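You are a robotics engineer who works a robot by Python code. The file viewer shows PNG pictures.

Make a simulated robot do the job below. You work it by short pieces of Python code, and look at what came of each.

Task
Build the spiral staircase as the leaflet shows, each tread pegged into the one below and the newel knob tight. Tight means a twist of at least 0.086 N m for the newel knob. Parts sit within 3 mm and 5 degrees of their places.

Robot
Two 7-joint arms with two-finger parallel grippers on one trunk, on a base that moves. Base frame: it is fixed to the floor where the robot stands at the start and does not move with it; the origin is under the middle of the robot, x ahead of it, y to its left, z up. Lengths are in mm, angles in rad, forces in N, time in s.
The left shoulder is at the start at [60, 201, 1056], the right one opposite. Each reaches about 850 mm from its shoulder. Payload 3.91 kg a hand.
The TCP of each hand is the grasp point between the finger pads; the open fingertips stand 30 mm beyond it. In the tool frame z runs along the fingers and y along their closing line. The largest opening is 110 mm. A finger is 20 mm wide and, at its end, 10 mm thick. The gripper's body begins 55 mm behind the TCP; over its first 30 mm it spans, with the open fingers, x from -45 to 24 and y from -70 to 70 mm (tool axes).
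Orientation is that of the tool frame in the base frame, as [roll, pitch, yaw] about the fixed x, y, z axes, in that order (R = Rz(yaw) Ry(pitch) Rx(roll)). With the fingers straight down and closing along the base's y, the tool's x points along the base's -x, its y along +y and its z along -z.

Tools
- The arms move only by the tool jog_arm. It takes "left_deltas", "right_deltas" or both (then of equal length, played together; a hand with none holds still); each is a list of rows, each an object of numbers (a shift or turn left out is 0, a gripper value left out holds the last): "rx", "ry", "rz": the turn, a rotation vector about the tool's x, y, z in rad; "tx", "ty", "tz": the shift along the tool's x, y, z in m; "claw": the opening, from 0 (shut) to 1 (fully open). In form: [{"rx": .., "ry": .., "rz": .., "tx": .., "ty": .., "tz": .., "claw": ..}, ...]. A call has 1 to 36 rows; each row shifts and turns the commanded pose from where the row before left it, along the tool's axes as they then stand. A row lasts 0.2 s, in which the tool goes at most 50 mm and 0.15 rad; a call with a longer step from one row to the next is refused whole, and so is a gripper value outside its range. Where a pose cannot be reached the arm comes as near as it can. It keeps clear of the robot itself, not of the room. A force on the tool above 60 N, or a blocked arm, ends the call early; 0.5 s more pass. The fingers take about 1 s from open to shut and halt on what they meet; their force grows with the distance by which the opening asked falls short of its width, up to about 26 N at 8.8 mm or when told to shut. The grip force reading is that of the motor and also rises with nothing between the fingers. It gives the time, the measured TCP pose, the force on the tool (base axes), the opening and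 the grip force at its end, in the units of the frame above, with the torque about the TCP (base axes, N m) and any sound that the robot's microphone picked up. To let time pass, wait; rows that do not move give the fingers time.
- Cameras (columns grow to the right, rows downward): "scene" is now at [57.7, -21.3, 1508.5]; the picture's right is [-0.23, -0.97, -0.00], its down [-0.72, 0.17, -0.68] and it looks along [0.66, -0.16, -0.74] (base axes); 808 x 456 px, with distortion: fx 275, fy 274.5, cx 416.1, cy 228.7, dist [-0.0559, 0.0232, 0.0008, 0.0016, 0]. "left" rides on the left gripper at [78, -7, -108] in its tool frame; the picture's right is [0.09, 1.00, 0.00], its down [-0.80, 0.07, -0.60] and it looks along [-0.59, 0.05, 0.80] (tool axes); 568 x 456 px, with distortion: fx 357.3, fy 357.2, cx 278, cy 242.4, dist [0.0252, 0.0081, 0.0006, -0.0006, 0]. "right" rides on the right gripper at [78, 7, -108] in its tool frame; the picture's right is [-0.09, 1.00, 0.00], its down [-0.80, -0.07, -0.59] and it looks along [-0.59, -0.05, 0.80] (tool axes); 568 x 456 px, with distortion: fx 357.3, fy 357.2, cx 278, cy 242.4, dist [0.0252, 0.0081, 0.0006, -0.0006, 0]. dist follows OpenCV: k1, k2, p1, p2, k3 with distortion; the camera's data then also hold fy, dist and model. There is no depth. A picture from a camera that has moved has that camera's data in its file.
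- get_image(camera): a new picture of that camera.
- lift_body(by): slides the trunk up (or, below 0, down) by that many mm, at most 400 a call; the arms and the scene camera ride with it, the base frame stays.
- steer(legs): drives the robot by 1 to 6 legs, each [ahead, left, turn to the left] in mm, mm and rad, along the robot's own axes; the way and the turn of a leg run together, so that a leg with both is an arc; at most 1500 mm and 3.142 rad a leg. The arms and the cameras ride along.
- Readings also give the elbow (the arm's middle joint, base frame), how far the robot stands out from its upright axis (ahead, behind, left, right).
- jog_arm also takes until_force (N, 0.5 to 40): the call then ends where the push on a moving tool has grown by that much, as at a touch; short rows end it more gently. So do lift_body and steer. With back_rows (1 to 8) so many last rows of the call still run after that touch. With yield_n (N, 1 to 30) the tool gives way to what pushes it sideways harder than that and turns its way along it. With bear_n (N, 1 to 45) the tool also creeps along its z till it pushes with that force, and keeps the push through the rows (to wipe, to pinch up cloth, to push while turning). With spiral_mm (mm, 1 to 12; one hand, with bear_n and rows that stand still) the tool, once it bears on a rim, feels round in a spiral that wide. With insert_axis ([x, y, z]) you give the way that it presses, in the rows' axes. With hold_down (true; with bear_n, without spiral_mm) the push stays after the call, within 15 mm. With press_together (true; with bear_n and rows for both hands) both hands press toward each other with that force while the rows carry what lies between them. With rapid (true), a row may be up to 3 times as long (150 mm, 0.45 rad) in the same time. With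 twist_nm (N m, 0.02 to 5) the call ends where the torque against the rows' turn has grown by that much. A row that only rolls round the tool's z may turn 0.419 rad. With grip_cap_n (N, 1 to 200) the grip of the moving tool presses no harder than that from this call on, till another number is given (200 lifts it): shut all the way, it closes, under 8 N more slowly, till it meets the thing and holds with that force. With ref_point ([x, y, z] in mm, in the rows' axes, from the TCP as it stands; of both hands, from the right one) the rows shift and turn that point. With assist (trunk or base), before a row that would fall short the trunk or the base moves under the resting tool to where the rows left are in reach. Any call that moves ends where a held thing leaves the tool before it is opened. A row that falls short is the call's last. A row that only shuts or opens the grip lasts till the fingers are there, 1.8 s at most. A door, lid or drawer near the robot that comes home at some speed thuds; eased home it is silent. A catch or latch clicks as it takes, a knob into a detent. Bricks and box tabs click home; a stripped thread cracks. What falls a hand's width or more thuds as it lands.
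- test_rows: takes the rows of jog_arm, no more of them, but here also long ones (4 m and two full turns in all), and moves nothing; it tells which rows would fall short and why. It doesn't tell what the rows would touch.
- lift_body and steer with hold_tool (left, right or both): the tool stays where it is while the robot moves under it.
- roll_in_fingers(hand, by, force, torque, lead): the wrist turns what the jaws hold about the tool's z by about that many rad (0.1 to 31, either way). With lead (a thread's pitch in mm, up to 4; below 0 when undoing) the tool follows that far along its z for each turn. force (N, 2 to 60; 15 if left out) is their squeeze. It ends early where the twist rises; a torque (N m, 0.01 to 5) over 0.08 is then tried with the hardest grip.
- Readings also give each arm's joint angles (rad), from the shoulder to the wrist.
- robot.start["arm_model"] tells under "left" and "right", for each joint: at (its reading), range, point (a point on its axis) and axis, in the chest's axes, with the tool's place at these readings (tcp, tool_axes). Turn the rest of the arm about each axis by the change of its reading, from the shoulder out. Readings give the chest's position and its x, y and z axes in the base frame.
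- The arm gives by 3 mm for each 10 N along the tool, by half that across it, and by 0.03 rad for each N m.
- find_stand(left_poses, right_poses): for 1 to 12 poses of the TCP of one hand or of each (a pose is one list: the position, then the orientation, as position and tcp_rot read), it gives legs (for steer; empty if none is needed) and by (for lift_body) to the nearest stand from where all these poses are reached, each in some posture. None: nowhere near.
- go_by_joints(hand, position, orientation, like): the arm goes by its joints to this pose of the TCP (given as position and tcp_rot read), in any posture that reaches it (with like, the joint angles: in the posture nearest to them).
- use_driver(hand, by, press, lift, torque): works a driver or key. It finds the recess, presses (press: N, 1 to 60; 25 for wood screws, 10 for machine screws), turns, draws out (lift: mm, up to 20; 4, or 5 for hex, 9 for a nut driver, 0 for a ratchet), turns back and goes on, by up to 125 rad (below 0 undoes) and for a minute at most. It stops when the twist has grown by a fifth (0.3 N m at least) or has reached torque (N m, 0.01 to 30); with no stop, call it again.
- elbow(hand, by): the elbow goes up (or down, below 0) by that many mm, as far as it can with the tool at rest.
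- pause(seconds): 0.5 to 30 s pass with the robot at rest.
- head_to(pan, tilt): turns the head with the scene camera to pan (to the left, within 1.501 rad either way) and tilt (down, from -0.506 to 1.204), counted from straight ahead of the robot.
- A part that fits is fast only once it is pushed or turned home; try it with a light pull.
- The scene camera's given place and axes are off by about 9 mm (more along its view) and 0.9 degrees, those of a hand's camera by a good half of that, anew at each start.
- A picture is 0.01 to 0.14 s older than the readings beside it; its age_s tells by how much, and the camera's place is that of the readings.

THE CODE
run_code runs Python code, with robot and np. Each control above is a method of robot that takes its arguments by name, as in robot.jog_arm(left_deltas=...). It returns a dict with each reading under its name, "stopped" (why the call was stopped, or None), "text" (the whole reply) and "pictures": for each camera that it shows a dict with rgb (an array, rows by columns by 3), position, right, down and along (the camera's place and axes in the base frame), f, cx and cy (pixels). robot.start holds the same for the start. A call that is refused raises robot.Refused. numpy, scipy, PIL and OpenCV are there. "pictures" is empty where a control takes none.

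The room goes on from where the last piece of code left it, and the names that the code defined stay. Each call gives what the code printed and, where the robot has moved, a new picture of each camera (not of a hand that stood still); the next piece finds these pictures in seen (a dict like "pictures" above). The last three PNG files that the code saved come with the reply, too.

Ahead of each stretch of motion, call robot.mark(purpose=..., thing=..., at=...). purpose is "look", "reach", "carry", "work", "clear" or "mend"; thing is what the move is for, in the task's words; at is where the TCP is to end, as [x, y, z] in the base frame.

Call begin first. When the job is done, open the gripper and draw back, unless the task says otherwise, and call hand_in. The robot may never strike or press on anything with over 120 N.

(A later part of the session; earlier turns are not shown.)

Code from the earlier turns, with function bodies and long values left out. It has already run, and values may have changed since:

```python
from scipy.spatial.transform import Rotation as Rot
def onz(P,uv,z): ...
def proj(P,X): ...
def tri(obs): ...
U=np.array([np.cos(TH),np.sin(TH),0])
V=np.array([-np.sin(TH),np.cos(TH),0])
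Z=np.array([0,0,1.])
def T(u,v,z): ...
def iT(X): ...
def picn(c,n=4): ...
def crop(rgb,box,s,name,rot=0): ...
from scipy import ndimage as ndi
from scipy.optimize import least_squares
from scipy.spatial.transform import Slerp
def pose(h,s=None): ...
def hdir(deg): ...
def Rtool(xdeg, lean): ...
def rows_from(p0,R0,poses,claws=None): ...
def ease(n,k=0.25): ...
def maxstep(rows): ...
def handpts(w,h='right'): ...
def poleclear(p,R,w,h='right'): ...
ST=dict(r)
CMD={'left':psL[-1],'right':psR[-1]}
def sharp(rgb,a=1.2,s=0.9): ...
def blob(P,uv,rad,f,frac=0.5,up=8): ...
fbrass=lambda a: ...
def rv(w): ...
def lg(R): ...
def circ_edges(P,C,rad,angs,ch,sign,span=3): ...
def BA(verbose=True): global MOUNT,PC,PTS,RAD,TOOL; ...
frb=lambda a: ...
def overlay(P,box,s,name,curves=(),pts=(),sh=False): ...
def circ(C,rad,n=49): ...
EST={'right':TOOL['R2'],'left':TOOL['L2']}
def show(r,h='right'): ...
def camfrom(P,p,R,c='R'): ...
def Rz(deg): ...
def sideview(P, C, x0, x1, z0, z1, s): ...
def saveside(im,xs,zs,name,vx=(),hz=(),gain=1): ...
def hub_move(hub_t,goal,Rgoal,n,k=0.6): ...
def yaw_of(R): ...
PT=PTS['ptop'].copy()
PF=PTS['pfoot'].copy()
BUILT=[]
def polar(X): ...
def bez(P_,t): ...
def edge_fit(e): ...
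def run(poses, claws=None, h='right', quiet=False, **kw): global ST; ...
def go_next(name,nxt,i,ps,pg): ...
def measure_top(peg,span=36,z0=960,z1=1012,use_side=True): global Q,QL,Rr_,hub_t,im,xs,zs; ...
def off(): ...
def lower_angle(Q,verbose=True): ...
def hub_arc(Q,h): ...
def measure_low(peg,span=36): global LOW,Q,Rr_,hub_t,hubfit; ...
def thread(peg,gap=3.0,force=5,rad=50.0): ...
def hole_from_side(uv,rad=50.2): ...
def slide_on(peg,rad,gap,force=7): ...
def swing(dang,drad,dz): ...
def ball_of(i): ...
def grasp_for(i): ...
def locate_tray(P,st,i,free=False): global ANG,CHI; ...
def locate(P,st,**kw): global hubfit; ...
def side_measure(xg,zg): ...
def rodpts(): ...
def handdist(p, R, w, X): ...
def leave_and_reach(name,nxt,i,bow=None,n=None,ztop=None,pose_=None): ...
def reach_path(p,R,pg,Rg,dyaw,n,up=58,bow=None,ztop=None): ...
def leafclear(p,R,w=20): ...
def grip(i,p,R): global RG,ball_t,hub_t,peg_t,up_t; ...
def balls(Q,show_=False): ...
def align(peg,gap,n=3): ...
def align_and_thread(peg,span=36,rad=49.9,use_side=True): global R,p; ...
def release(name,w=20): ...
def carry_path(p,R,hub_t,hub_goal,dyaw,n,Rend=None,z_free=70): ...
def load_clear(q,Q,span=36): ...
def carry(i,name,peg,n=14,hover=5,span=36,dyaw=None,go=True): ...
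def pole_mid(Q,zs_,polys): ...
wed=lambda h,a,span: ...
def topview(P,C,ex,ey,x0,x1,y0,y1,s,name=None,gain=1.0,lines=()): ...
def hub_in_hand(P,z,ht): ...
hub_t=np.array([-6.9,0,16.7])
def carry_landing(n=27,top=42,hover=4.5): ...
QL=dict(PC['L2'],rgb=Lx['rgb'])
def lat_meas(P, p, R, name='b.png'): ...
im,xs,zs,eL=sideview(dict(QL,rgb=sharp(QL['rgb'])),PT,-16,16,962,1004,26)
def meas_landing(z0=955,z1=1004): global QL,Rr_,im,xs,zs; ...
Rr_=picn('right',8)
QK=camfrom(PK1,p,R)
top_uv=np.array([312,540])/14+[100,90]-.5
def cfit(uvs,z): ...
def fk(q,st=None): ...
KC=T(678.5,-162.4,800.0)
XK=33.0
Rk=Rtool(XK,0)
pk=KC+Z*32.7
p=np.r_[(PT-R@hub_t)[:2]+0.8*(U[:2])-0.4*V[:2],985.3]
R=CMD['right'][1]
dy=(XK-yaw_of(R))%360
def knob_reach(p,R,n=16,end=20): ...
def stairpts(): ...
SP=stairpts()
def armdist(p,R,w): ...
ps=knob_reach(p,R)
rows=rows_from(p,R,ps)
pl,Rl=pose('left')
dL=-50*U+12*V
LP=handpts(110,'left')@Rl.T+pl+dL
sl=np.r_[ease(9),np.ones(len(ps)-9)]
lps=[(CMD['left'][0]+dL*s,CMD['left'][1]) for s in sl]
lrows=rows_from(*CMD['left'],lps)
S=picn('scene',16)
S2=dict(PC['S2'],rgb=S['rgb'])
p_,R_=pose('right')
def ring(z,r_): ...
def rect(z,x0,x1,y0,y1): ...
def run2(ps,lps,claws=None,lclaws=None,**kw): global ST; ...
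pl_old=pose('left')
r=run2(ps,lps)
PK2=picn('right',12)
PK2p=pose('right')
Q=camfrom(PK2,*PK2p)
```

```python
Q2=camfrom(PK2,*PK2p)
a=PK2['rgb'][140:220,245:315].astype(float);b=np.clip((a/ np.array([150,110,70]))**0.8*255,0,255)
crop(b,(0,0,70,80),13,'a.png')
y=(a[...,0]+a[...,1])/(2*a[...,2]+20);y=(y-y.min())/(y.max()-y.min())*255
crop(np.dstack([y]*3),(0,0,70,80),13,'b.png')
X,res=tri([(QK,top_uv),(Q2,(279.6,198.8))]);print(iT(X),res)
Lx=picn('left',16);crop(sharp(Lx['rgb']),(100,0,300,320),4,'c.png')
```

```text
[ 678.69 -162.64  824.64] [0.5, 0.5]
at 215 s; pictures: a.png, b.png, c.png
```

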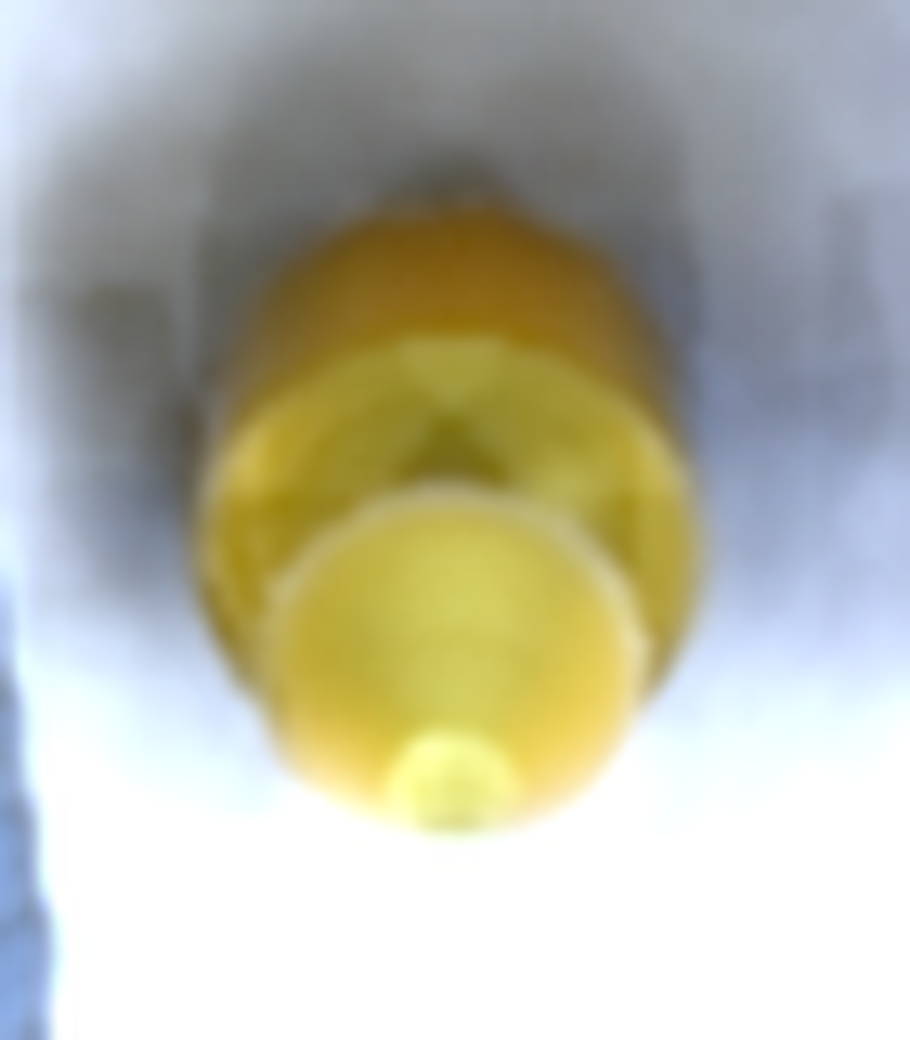

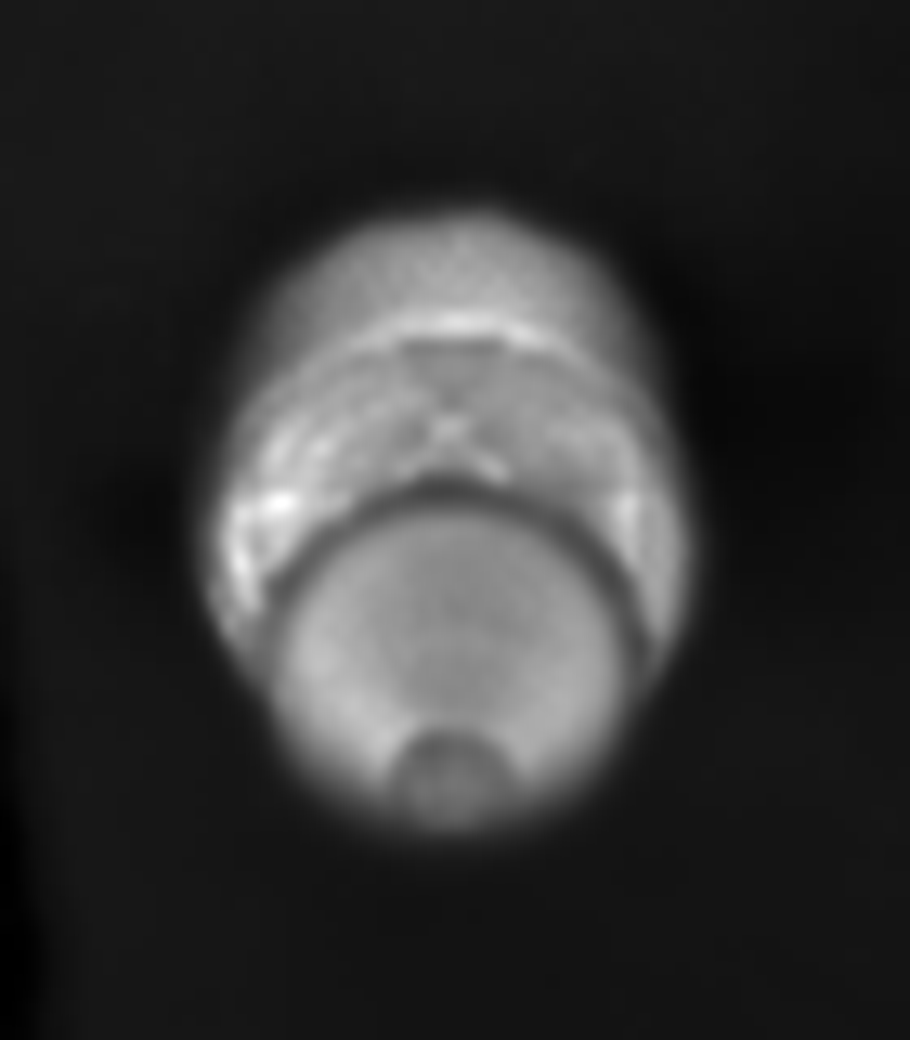

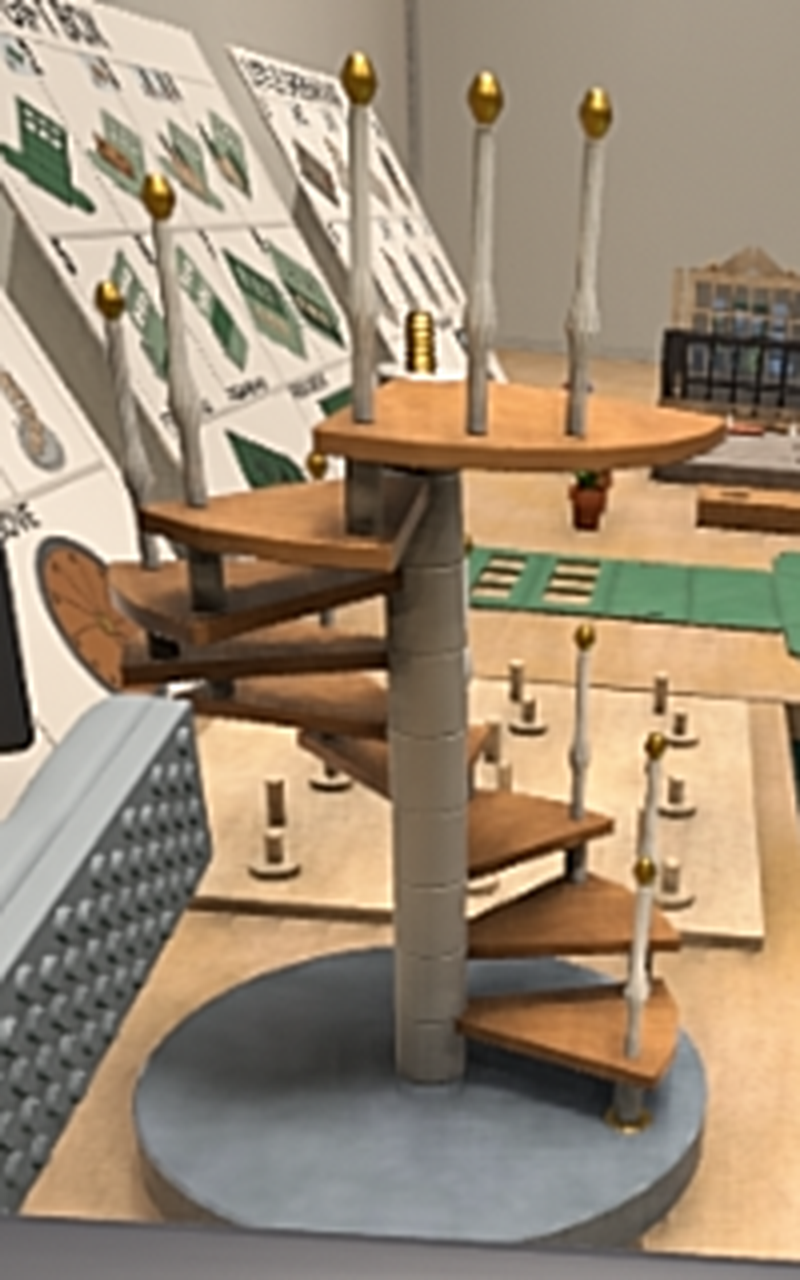

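```python
g=lambda x,y:np.array([x,y])/13+[245,140]-.5
X,res=tri([(QK,top_uv),(Q2,g(455,785))]);print(iT(X),res)
p,R=PK2p
for zt in(X[2]-1,X[2],X[2]+1):
    C=onz(Q2,g(455,785),zt)
    def zr(uvs):
        s=least_squares(lambda c:[np.hypot(*(onz(Q2,q,c[0])-C)[:2])-c[1] for q in uvs],[810,9]);return s.x.round(2),s.fun.round(2)
    a,_=zr([g(*q) for q in((450,335),(330,368),(245,440),(197,545),(225,655),(575,365),(660,440),(703,550),(675,660))])
    zb=least_squares(lambda c:[np.hypot(*(onz(Q2,g(*q),c[0])-C)[:2])-a[1] for q in((380,215),(490,208),(600,258),(290,272))],[800]).x
    print(round(zt,1),iT(C),'body top z, r',a,'foot',zb,'in tool',R.T@(C-p))
# rim of the base's foot
print(PF,RAD)
```

```text
[ 678.52 -162.79  825.09] [0.4, 0.4]
824.1 [ 678.3  -163.27  824.09] body top z, r [808.8    8.92] foot [797.75] in tool [-1.29 -2.16 27.1 ]
825.1 [ 678.81 -163.    825.09] body top z, r [809.91   8.86] foot [798.97] in tool [-0.72 -2.1  26.1 ]
826.1 [ 679.32 -162.73  826.09] body top z, r [811.03   8.79] foot [800.16] in tool [-0.15 -2.04 25.09]
[623.03 -61.15 815.22] 65.61824662353355
at 215 s; pictures: none, as the robot has not moved
```

```python
p,R=PK2p;EST['right']=(p,R);C=onz(Q2,g(455,785),825.6);KC=C-Z*26.1;pk=KC+Z*33.0;print(iT(pk-p))
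ps=[(pk+Z*14+(p-pk)*[.35,.35,0],Rk),(pk+Z*6.5,Rk),(pk+Z*1.5,Rk),(pk,Rk),(pk,Rk)]
r=run(ps,[None,29/110,26/110,None,0.0],until_force=6)
PK3=picn('right',12);PK3p=pose('right');Q=camfrom(PK3,np.zeros(3),np.eye(3))
tc=lambda c,rad:np.array([np.array(c)+rad*np.array([np.cos(a),np.sin(a),0]) for a in np.linspace(0,6.284,50)])
overlay(dict(Q,rgb=np.clip((PK3['rgb']/150)**.8*255,0,255)),(235,150,335,260),10,'b.png',[tc((0,0,33),8.85),tc((0,0,22),8.85),tc((0,0,6.9),2.1)])
```

```text
[ -1.46   1.29 -18.7 ]
t 216.9 stopped None | p [ 679.13 -162.18  835.  ] F [-0.32 -0.01 -0.1 ] Tq [-0.   -0.04 -0.01] w 16.7 gf 25.9
read-aim [0.06 0.68 2.5 ] [1.08 3.09 2.04] read-cmd [ 1.07 -0.36  1.1 ] [-7.47  2.33 -2.89]
at 217 s; pictures: scene, right, b.png
```

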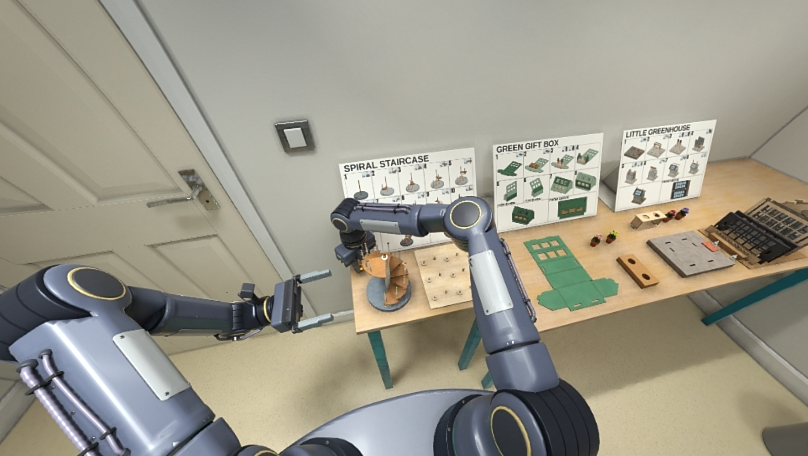

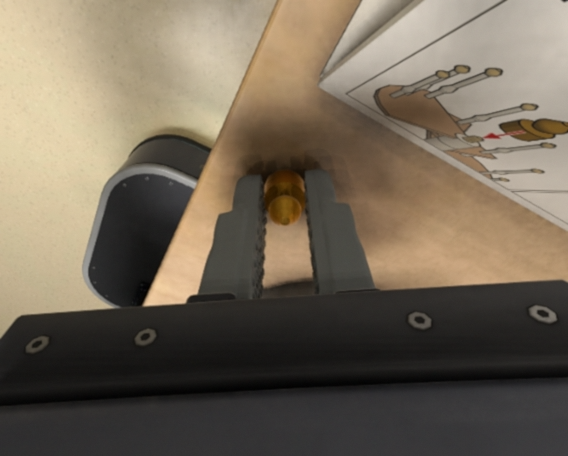

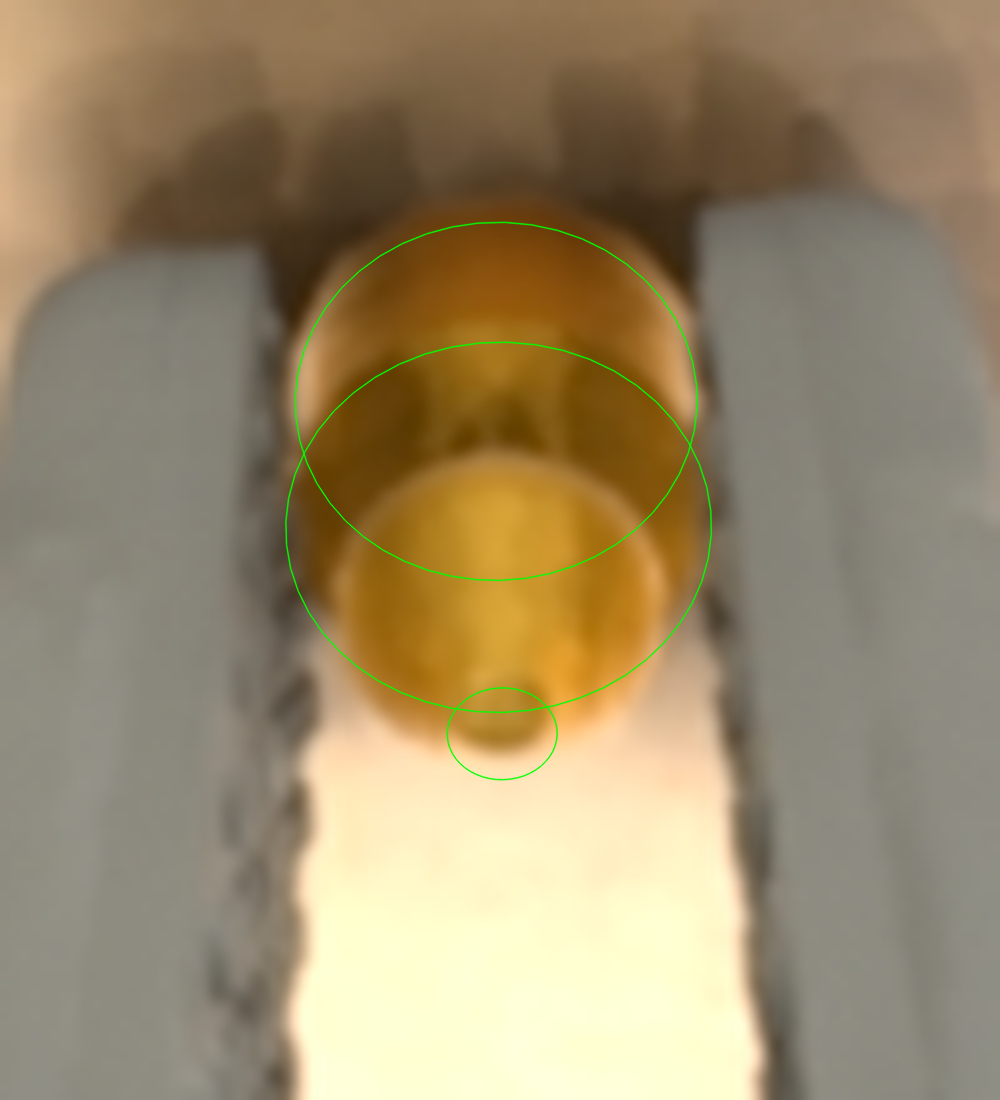

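```python
knob_t=np.array([0.1,0,34.8])
# new pose of the left camera: from the readings, then matched to fixed things seen in both pictures
Lx=picn('left',16);pl,Rl=pose('left');dR=Rl@pl_old[1].T;L2=PC['L2']
L3=dict(L2,position=pl+dR@(L2['position']-pl_old[0]),right=dR@L2['right'],down=dR@L2['down'],along=dR@L2['along'],rgb=Lx['rgb'])
rim=circ_edges(L3,PF,RAD,np.r_[np.arange(-30,40,5.),np.arange(150,185,5.),np.arange(245,268,5.),np.arange(295,330,5.)],frb,1,3)
tip=np.array([419,312])/4+[100,0]-.4
def Lcam(x):
    M=rv(x[3:]);return dict(L3,position=L3['position']+x[:3],right=M@L3['right'],down=M@L3['down'],along=M@L3['along'])
def f(x):
    C=Lcam(x);return np.r_[x[:3]/1.0,x[3:]/2.0,(proj(C,PT)[0]-tip)/.3,np.clip([(np.hypot(*(onz(C,q,PF[2])-PF)[:2])-RAD)/1.0 for q in rim],-2,2)]
s=least_squares(f,np.zeros(6));print(s.x,2*s.cost,len(rim),proj(L3,PT),tip);PC['L3']=Lcam(s.x)
overlay(PC['L3'],(100,0,300,320),4,'a.png',[circ(PF,RAD),circ(PT,2.6),circ(BUILT[-1][0],8),circ(PF+hdir(161.95)*50,4)],rim,sh=True)
p,R=pose('right');p=KC-R@knob_t;EST['right']=(p,R)
goal=PT+Z*3.5-Rk@knob_t
ctl=[p+Z*150,p+Z*205,np.r_[p[:2],1080],np.r_[goal[:2],1085],np.r_[goal[:2],1060],goal+Z*14]
sl=Slerp([0,1],Rot.from_matrix([R,Rk]))
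ps=[(p+Z*d,R) for d in(4,16,40,74,112,150)]+[(bez(ctl,i/11),sl(i/11).as_matrix()) for i in range(1,12)]+[(goal+Z*d,Rk) for d in(6,1.5,0)]
rows=rows_from(p,R,ps);print(len(rows),maxstep(rows))
print('stair',[round(armdist(q,Q,17)) for q,Q in ps]);print('knob',[round(np.linalg.norm(SP-(q+Q@knob_t),axis=1).min()-9) for q,Q in ps])
LP=handpts(110,'left')@Rl.T+pl;print('left',[round(handdist(q,Q,17,LP)) for q,Q in ps])
print(robot.test_rows(right_deltas=rows)['text'])
```

```text
[-0.24 -0.86  0.38  0.25 -0.84 -0.69] 11.391224566622514 32 [[205.59  76.89]] [204.35  77.6 ]
20 (np.float64(38.0), np.float64(0.00035065886734767074))
stair [19, 19, 19, 23, 29, 51, 60, 58, 51, 44, 40, 31, 29, 25, 24, 24, 25, 25, 22, 21]
knob [120, 110, 91, 69, 58, 56, 59, 61, 52, 42, 34, 30, 33, 37, 39, 42, 36, 31, 29, 29]
left [29, 29, 29, 34, 59, 79, 83, 91, 100, 109, 116, 123, 129, 133, 133, 130, 125, 122, 120, 120]
every row is in reach
at 217 s; pictures: scene, a.png
```

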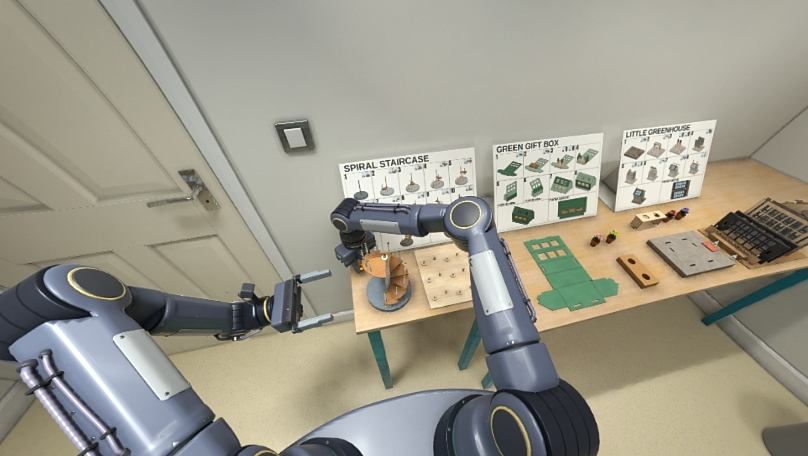

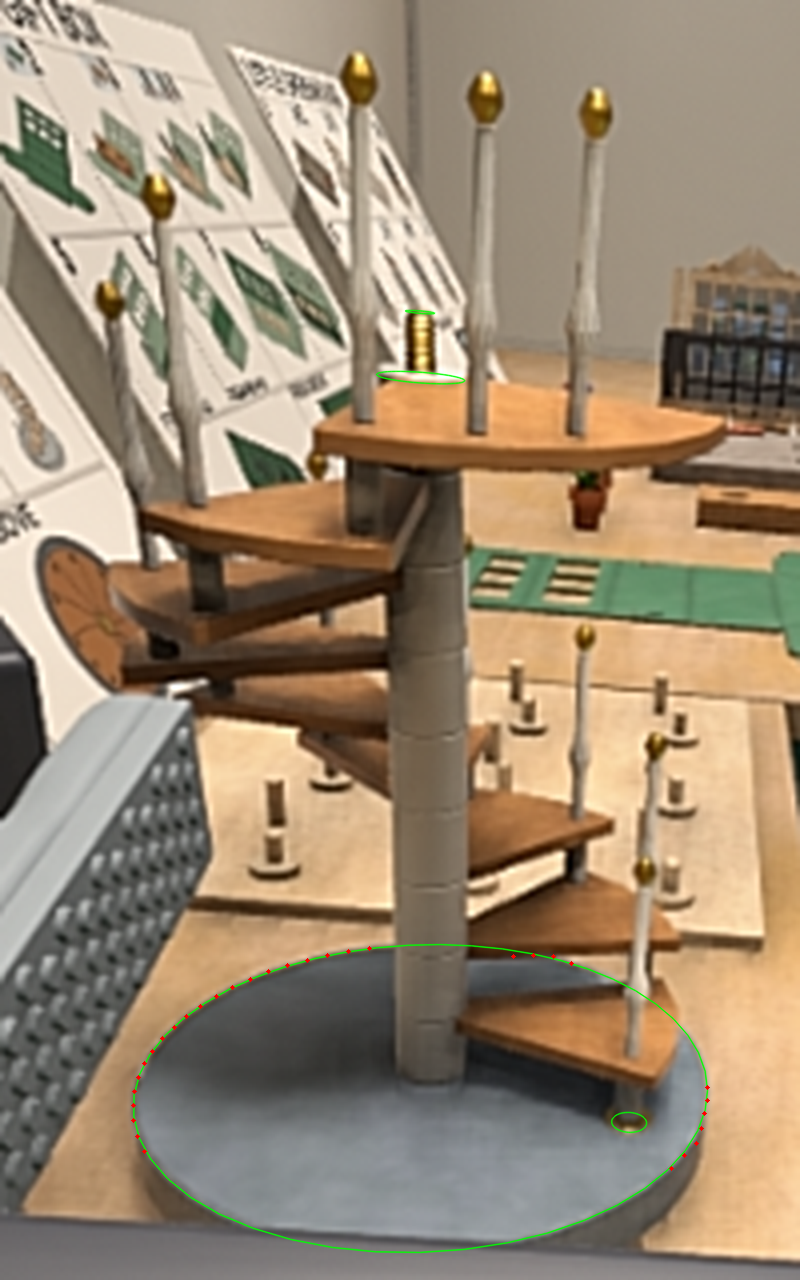

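```python
robot.mark(purpose='carry',thing='newel knob',at=[float(x) for x in goal-Z*6])
r=run(ps);print(r['right_joint angles'],r['right joints allow a turn about the tool\'s z of'] if 'right joints allow a turn about the tool\'s z of' in r else '')
def meas_knob(z0=960,z1=1004):
    global QL,Rr_,im,xs,zs,eL,eR
    Lx=picn('left',16);Rr_=picn('right',12);QL=dict(PC['L3'],rgb=Lx['rgb']);p,R=pose('right')
    print('foot-tip by reading',iT(p+R@knob_t-PT),'tilt',iT(np.cross(Z,-R[:,2]))*1000)
    im,xs,zs,eL=sideview(dict(QL,rgb=sharp(QL['rgb'])),PT,-20,20,z0,z1,22);saveside(im,xs,zs,'a.png',vx=(-8.85,8.85,-2.6,2.6),gain=1.3)
    Q=camfrom(Rr_,p,R);im_,xs_,zs_,eR=sideview(dict(Q,rgb=sharp(Rr_['rgb'])),PT,-16,16,945,1022,14);saveside(im_,xs_,zs_,'b.png',vx=(-8.85,-2.6,2.6,8.85),gain=1.3)
    print('eL',iT(eL),'eR',iT(eR))
meas_knob()
```

```text
t 221.3 stopped None | p [ 579.01 -232.91 1016.2 ] F [-0.3  -0.33 -1.7 ] Tq [-0.01 -0.02  0.02] w 16.6 gf 25.8
read-aim [-1.3   1.55 -1.71] [ 2.13 -2.19  1.04] read-cmd [-0.26  0.41 -1.31] [-5.33  0.14 -1.88]
[0.145, 0.867, 1.018, 1.538, -0.96, 1.48, -2.658] [6.283, -0.349]
foot-tip by reading [-1.22  1.63  1.79] tilt [ 2.13 -2.19  0.  ]
eL [-0.99 -0.17  0.  ] eR [-0.51  0.86  0.  ]
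at 221 s; pictures: scene, right, a.png, b.png
```

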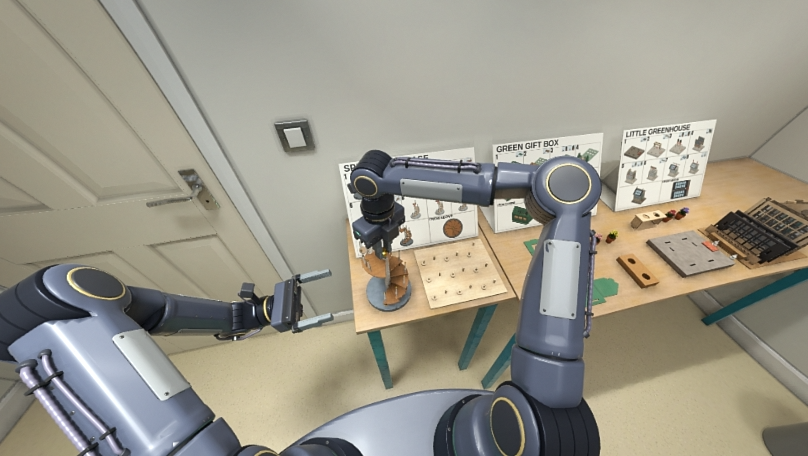

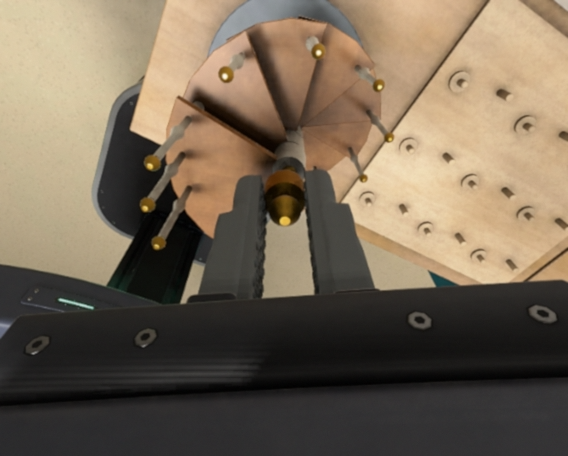

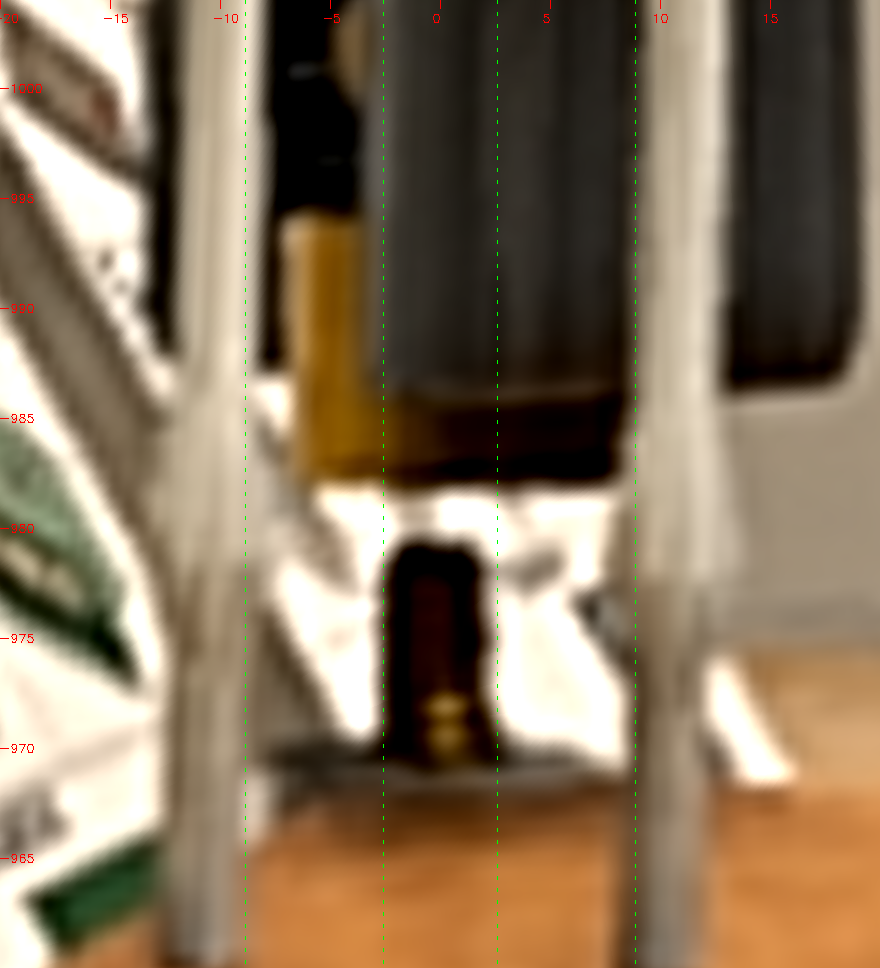

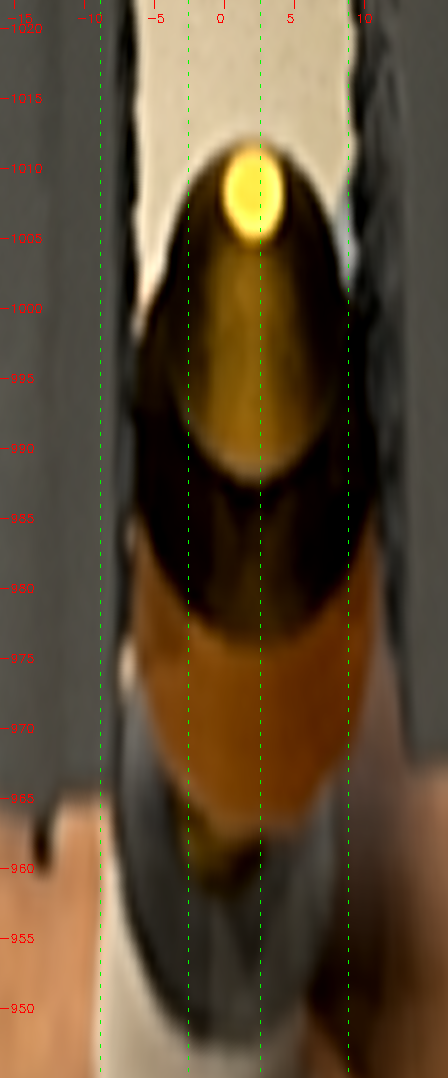

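```python
p,R=pose('right');f_=PT-2.1*U+1.7*V;f_[2]=982.0;EST['right']=(f_-R@knob_t,R)
g_=PT.copy();g_[2]=981.4
r=run(hub_move(knob_t,g_,Rk,3));meas_knob()
```

```text
t 222.0 stopped None | p [ 580.35 -235.08 1018.3 ] F [0.18 0.26 0.1 ] Tq [ 0.01 -0.    0.  ] w 16.6 gf 25.5
read-aim [ 0.04 -0.61  2.1 ] [ 2.13 -2.19  1.04] read-cmd [-1.1  -0.13  1.39] [-3.2  -2.05 -0.83]
foot-tip by reading [ 0.12 -0.54  3.89] tilt [ 2.13 -2.19  0.  ]
eL [-0.99 -0.17  0.  ] eR [-0.48  0.88  0.  ]
at 222 s; pictures: scene, a.png, b.png
```

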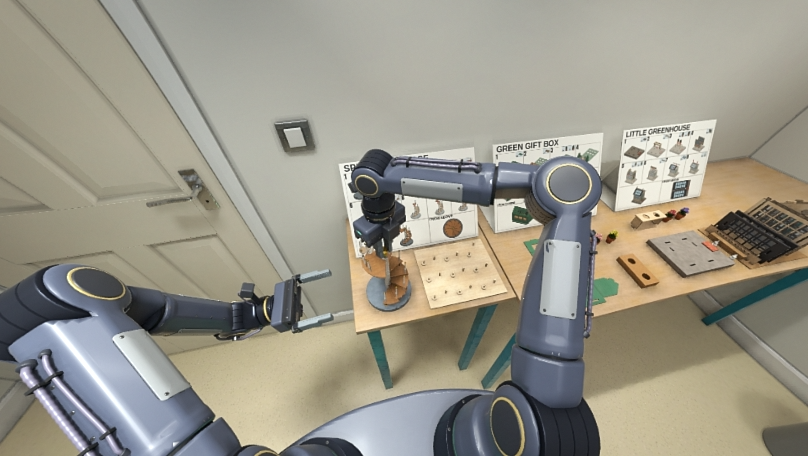

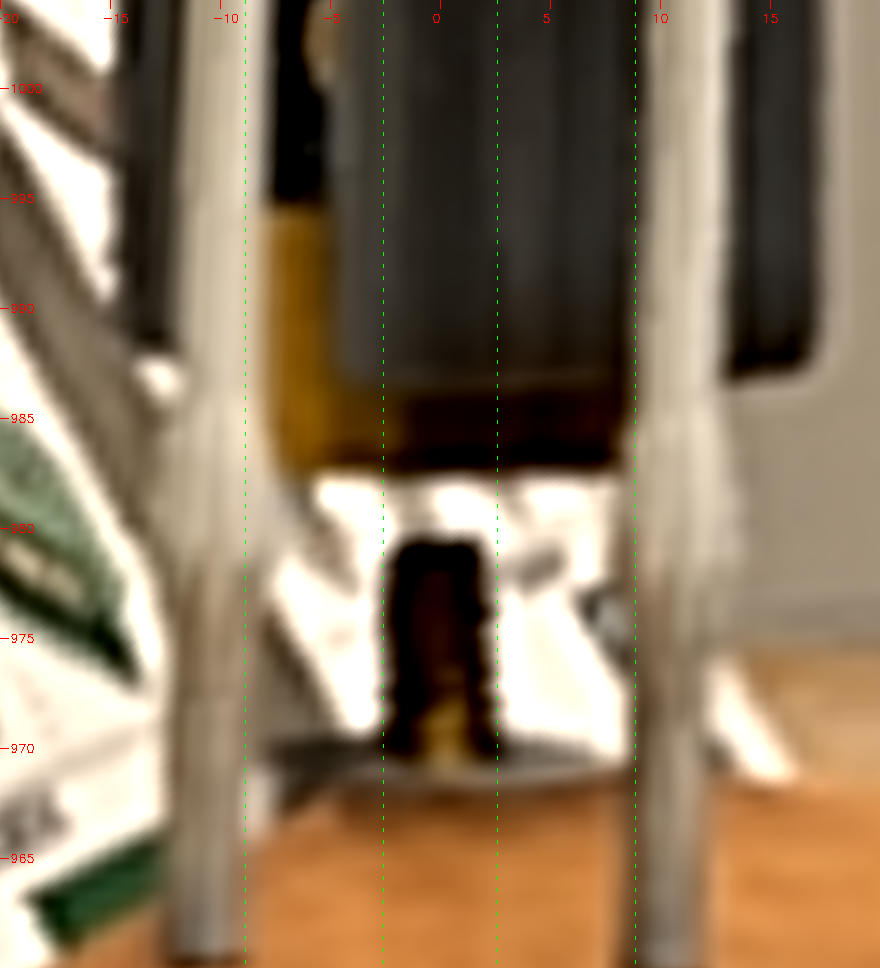

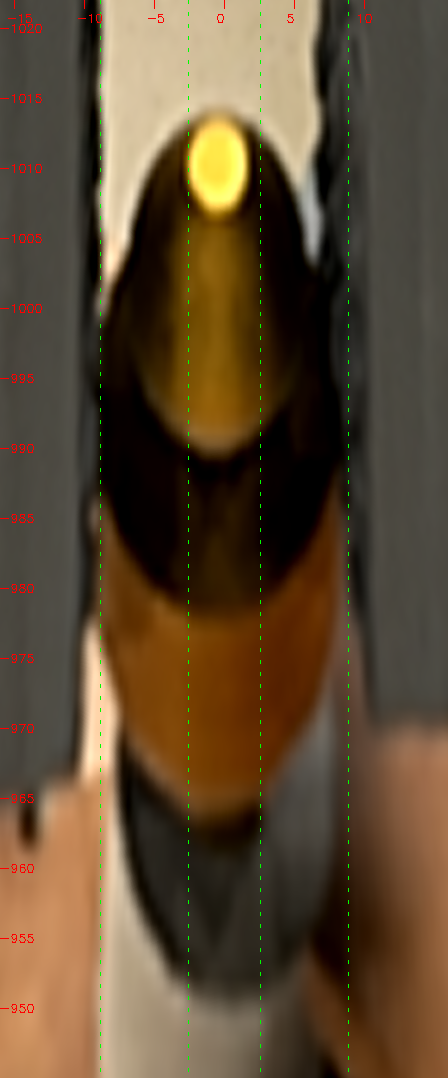

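```python
p,R=pose('right');f_=PT-0.28*U-0.7*V;f_[2]=982.6;p=f_-R@knob_t;EST['right']=(p,R);z00=pose('right')[0][2]
c=(0.2*U+0.5*V)
r=run([(p+c-Z*d,R) for d in(1.5,2.8,3.8,4.8,5.8,6.8,7.8,8.8,9.8,10.8,11.8,12.8,13.8)],until_force=4);print('sank',z00-pose('right')[0][2]);print(r['text'][:400]);meas_knob()
```

```text
t 224.5 stopped stopped in row 10 (right hand): the force on the tool changed by as much as was asked; the commanded pose now lies on the row's line, as far along as the tool got | p [ 581.42 -233.93 1007.7 ] F [-0.28 -2.   -0.5 ] Tq [0.01 0.02 0.01] w 16.6 gf 25.9
["stopped in row 10 (right hand): the force on the tool changed by as much as was asked; the commanded pose now lies on the row's line, as far along as the tool got"]
read-aim [0. 0. 0.] [0. 0. 0.] read-cmd [0. 0. 0.] [-2.07 -0.12 -0.83]
sank 10.599999999999909
clock: 224.5
left_position: [523.3, 84.8, 937.5]
left_tcp_rot: [-0.009, -1.427, 1.862]
left_wrist_force: [-0.3, -1.2, 0.3]
left_torque: [-0.03, 0.0, -0.02]
left_grip_width: 109.9
left_grasp_force: 0.1
left_joint angles: [0.466, 0.956, 0.016, 1.798, 1.066, 1.532, 0.347]
left_elbow: [344.0, 303.7, 1198.5]
right_position: [623.8, -60.4, 1007.7]
right_tcp_rot: [-3.139, -0.002, 0.863]
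right_wrist_force
foot-tip by reading [ 1.12  0.65 -6.71] tilt [ 3.26 -0.26 -0.  ]
eL [-0.99 -0.17  0.  ] eR [-0.48  0.88  0.  ]
at 225 s; pictures: scene, right, a.png, b.png
```

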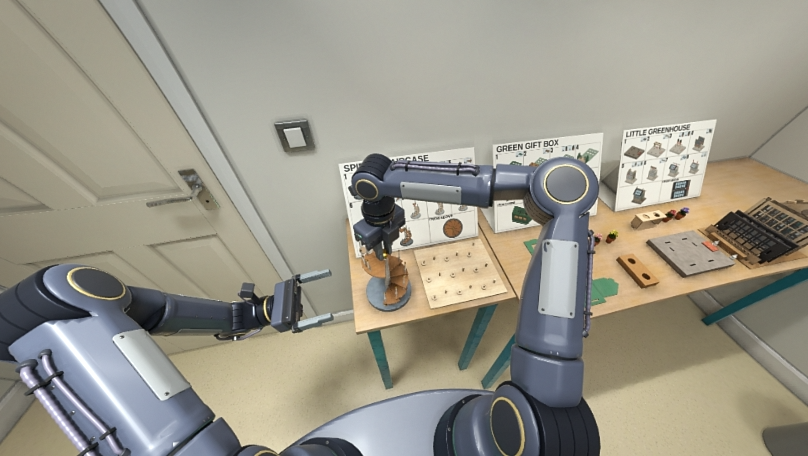

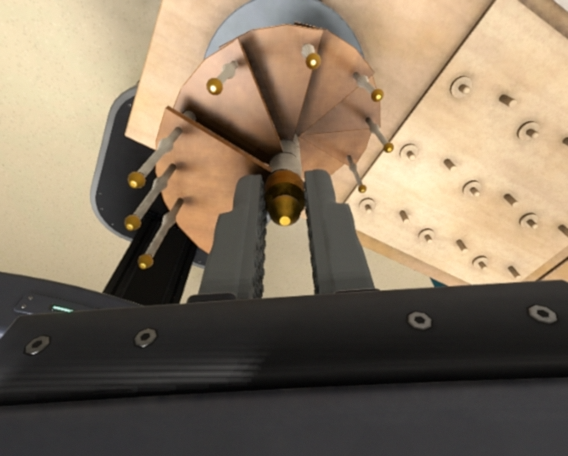

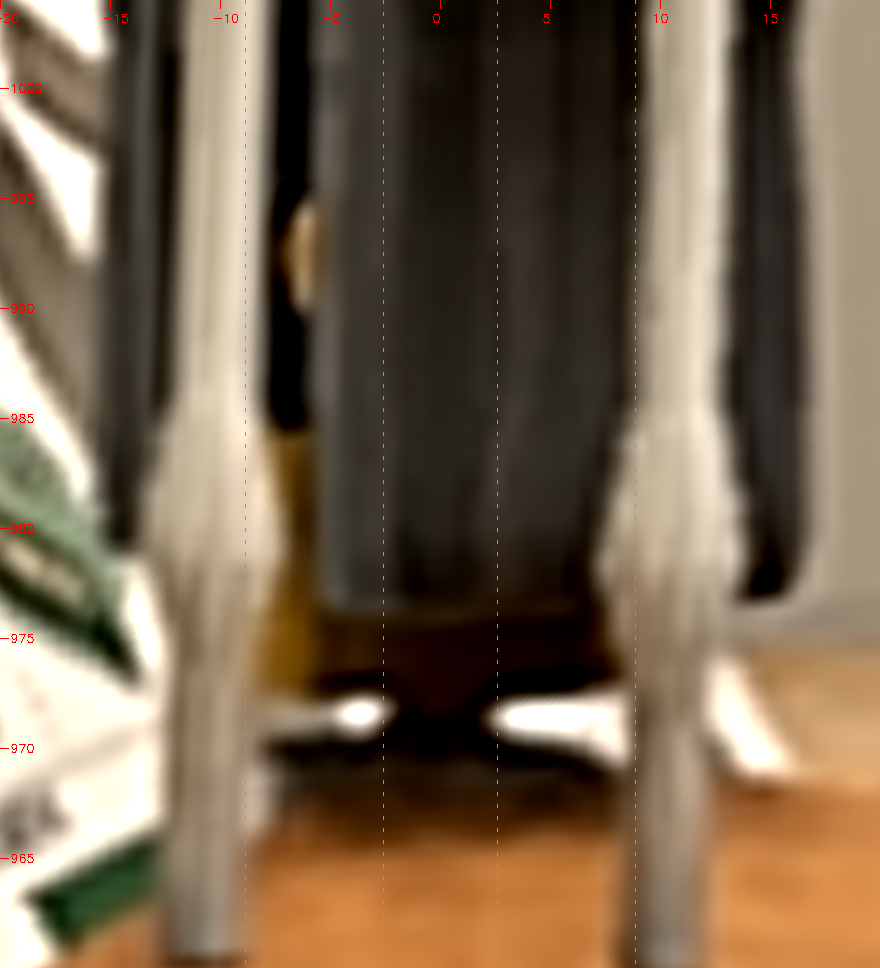

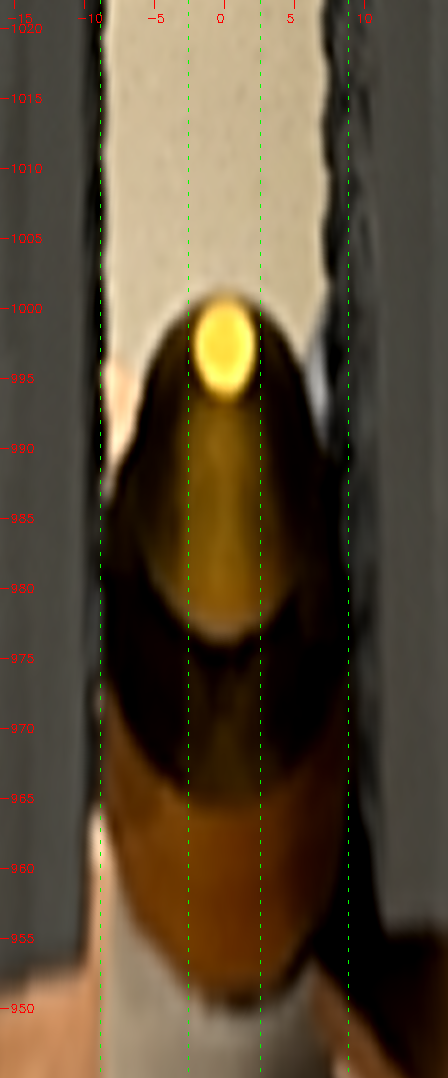

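```python
def watch(name='c.png'):
    global QL
    Lx=picn('left',16);QL=dict(PC['L3'],rgb=Lx['rgb'])
    # feet of the landing's balusters, on the cylinder r=50
    an=np.arange(78,140,.05);out=[]
    X=np.array([PF*[1,1,0]+hdir(a)*50.1+Z*z for z in(971.5,972.5,973.5) for a in an]);q=proj(QL,X)
    rgb=np.asarray(QL['rgb'],np.float32);v=np.stack([ndi.map_coordinates(rgb[...,k],[q[:,1],q[:,0]],order=3) for k in range(3)],-1).reshape(3,-1,3).mean(0)
    gr=ndi.gaussian_filter1d(v[:,2]/v[:,0],6)
    for a0 in(89,109,129):
        m=abs(an-a0)<8;w=np.maximum(0,gr[m]-(np.percentile(gr[m],25)+gr[m].max())/2);out.append(round(float((an[m]*w).sum()/w.sum()),1))
    ub,d=blob(QL,proj(QL,PF+hdir(161.95)*50)[0],9,fbrass,.5)
    print('landing rods',out,'ring',np.round(ub,1),polar(onz(QL,ub,PF[2]))[:2])
    overlay(QL,(100,0,300,320),4,name,[circ(PF,RAD),circ(BUILT[-1][0],8),circ(PF+hdir(161.95)*50,4)],sh=True)
watch();L_before=QL
robot.mark(purpose='work',thing='newel knob',at=[float(x) for x in pose('right')[0]-Z*3.5])
def turn(angs,**kw):
    global ST
    r=robot.jog_arm(right_deltas=[dict(rz=float(a)) for a in angs],**kw);ST=dict(r);p,R=pose('right');EST['right']=(p,R);CMD['right']=(p,R)
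    show(r);print('J7',r['right_joint angles'][6],'heading %.1f'%yaw_of(R),'tilt',iT(np.cross(Z,-R[:,2]))*1000);return r
r=turn([0,.15,.3]+[.4]*11+[.25,.1],bear_n=3,twist_nm=0.06);watch();meas_knob()
```

```text
landing rods [85.3, 110.0, 130.4] ring [256.6 279.8] (49.65, 162.39)
t 228.5 stopped None | p [ 581.92 -231.89 1007.8 ] F [-1.25 -3.18  4.1 ] Tq [-0.03  0.03 -0.03] w 16.2 gf 25.6
J7 2.065 heading 94.7 tilt [-2.69 -3.83  0.  ]
landing rods [85.3, 110.0, 130.4] ring [256.2 279.7] (49.3, 162.3)
foot-tip by reading [ 1.65  2.53 -6.61] tilt [-2.69 -3.83  0.  ]
eL [-0.99 -0.17  0.  ] eR [-1.  0.  0.]
at 228 s; pictures: scene, right, c.png, a.png, b.png
```

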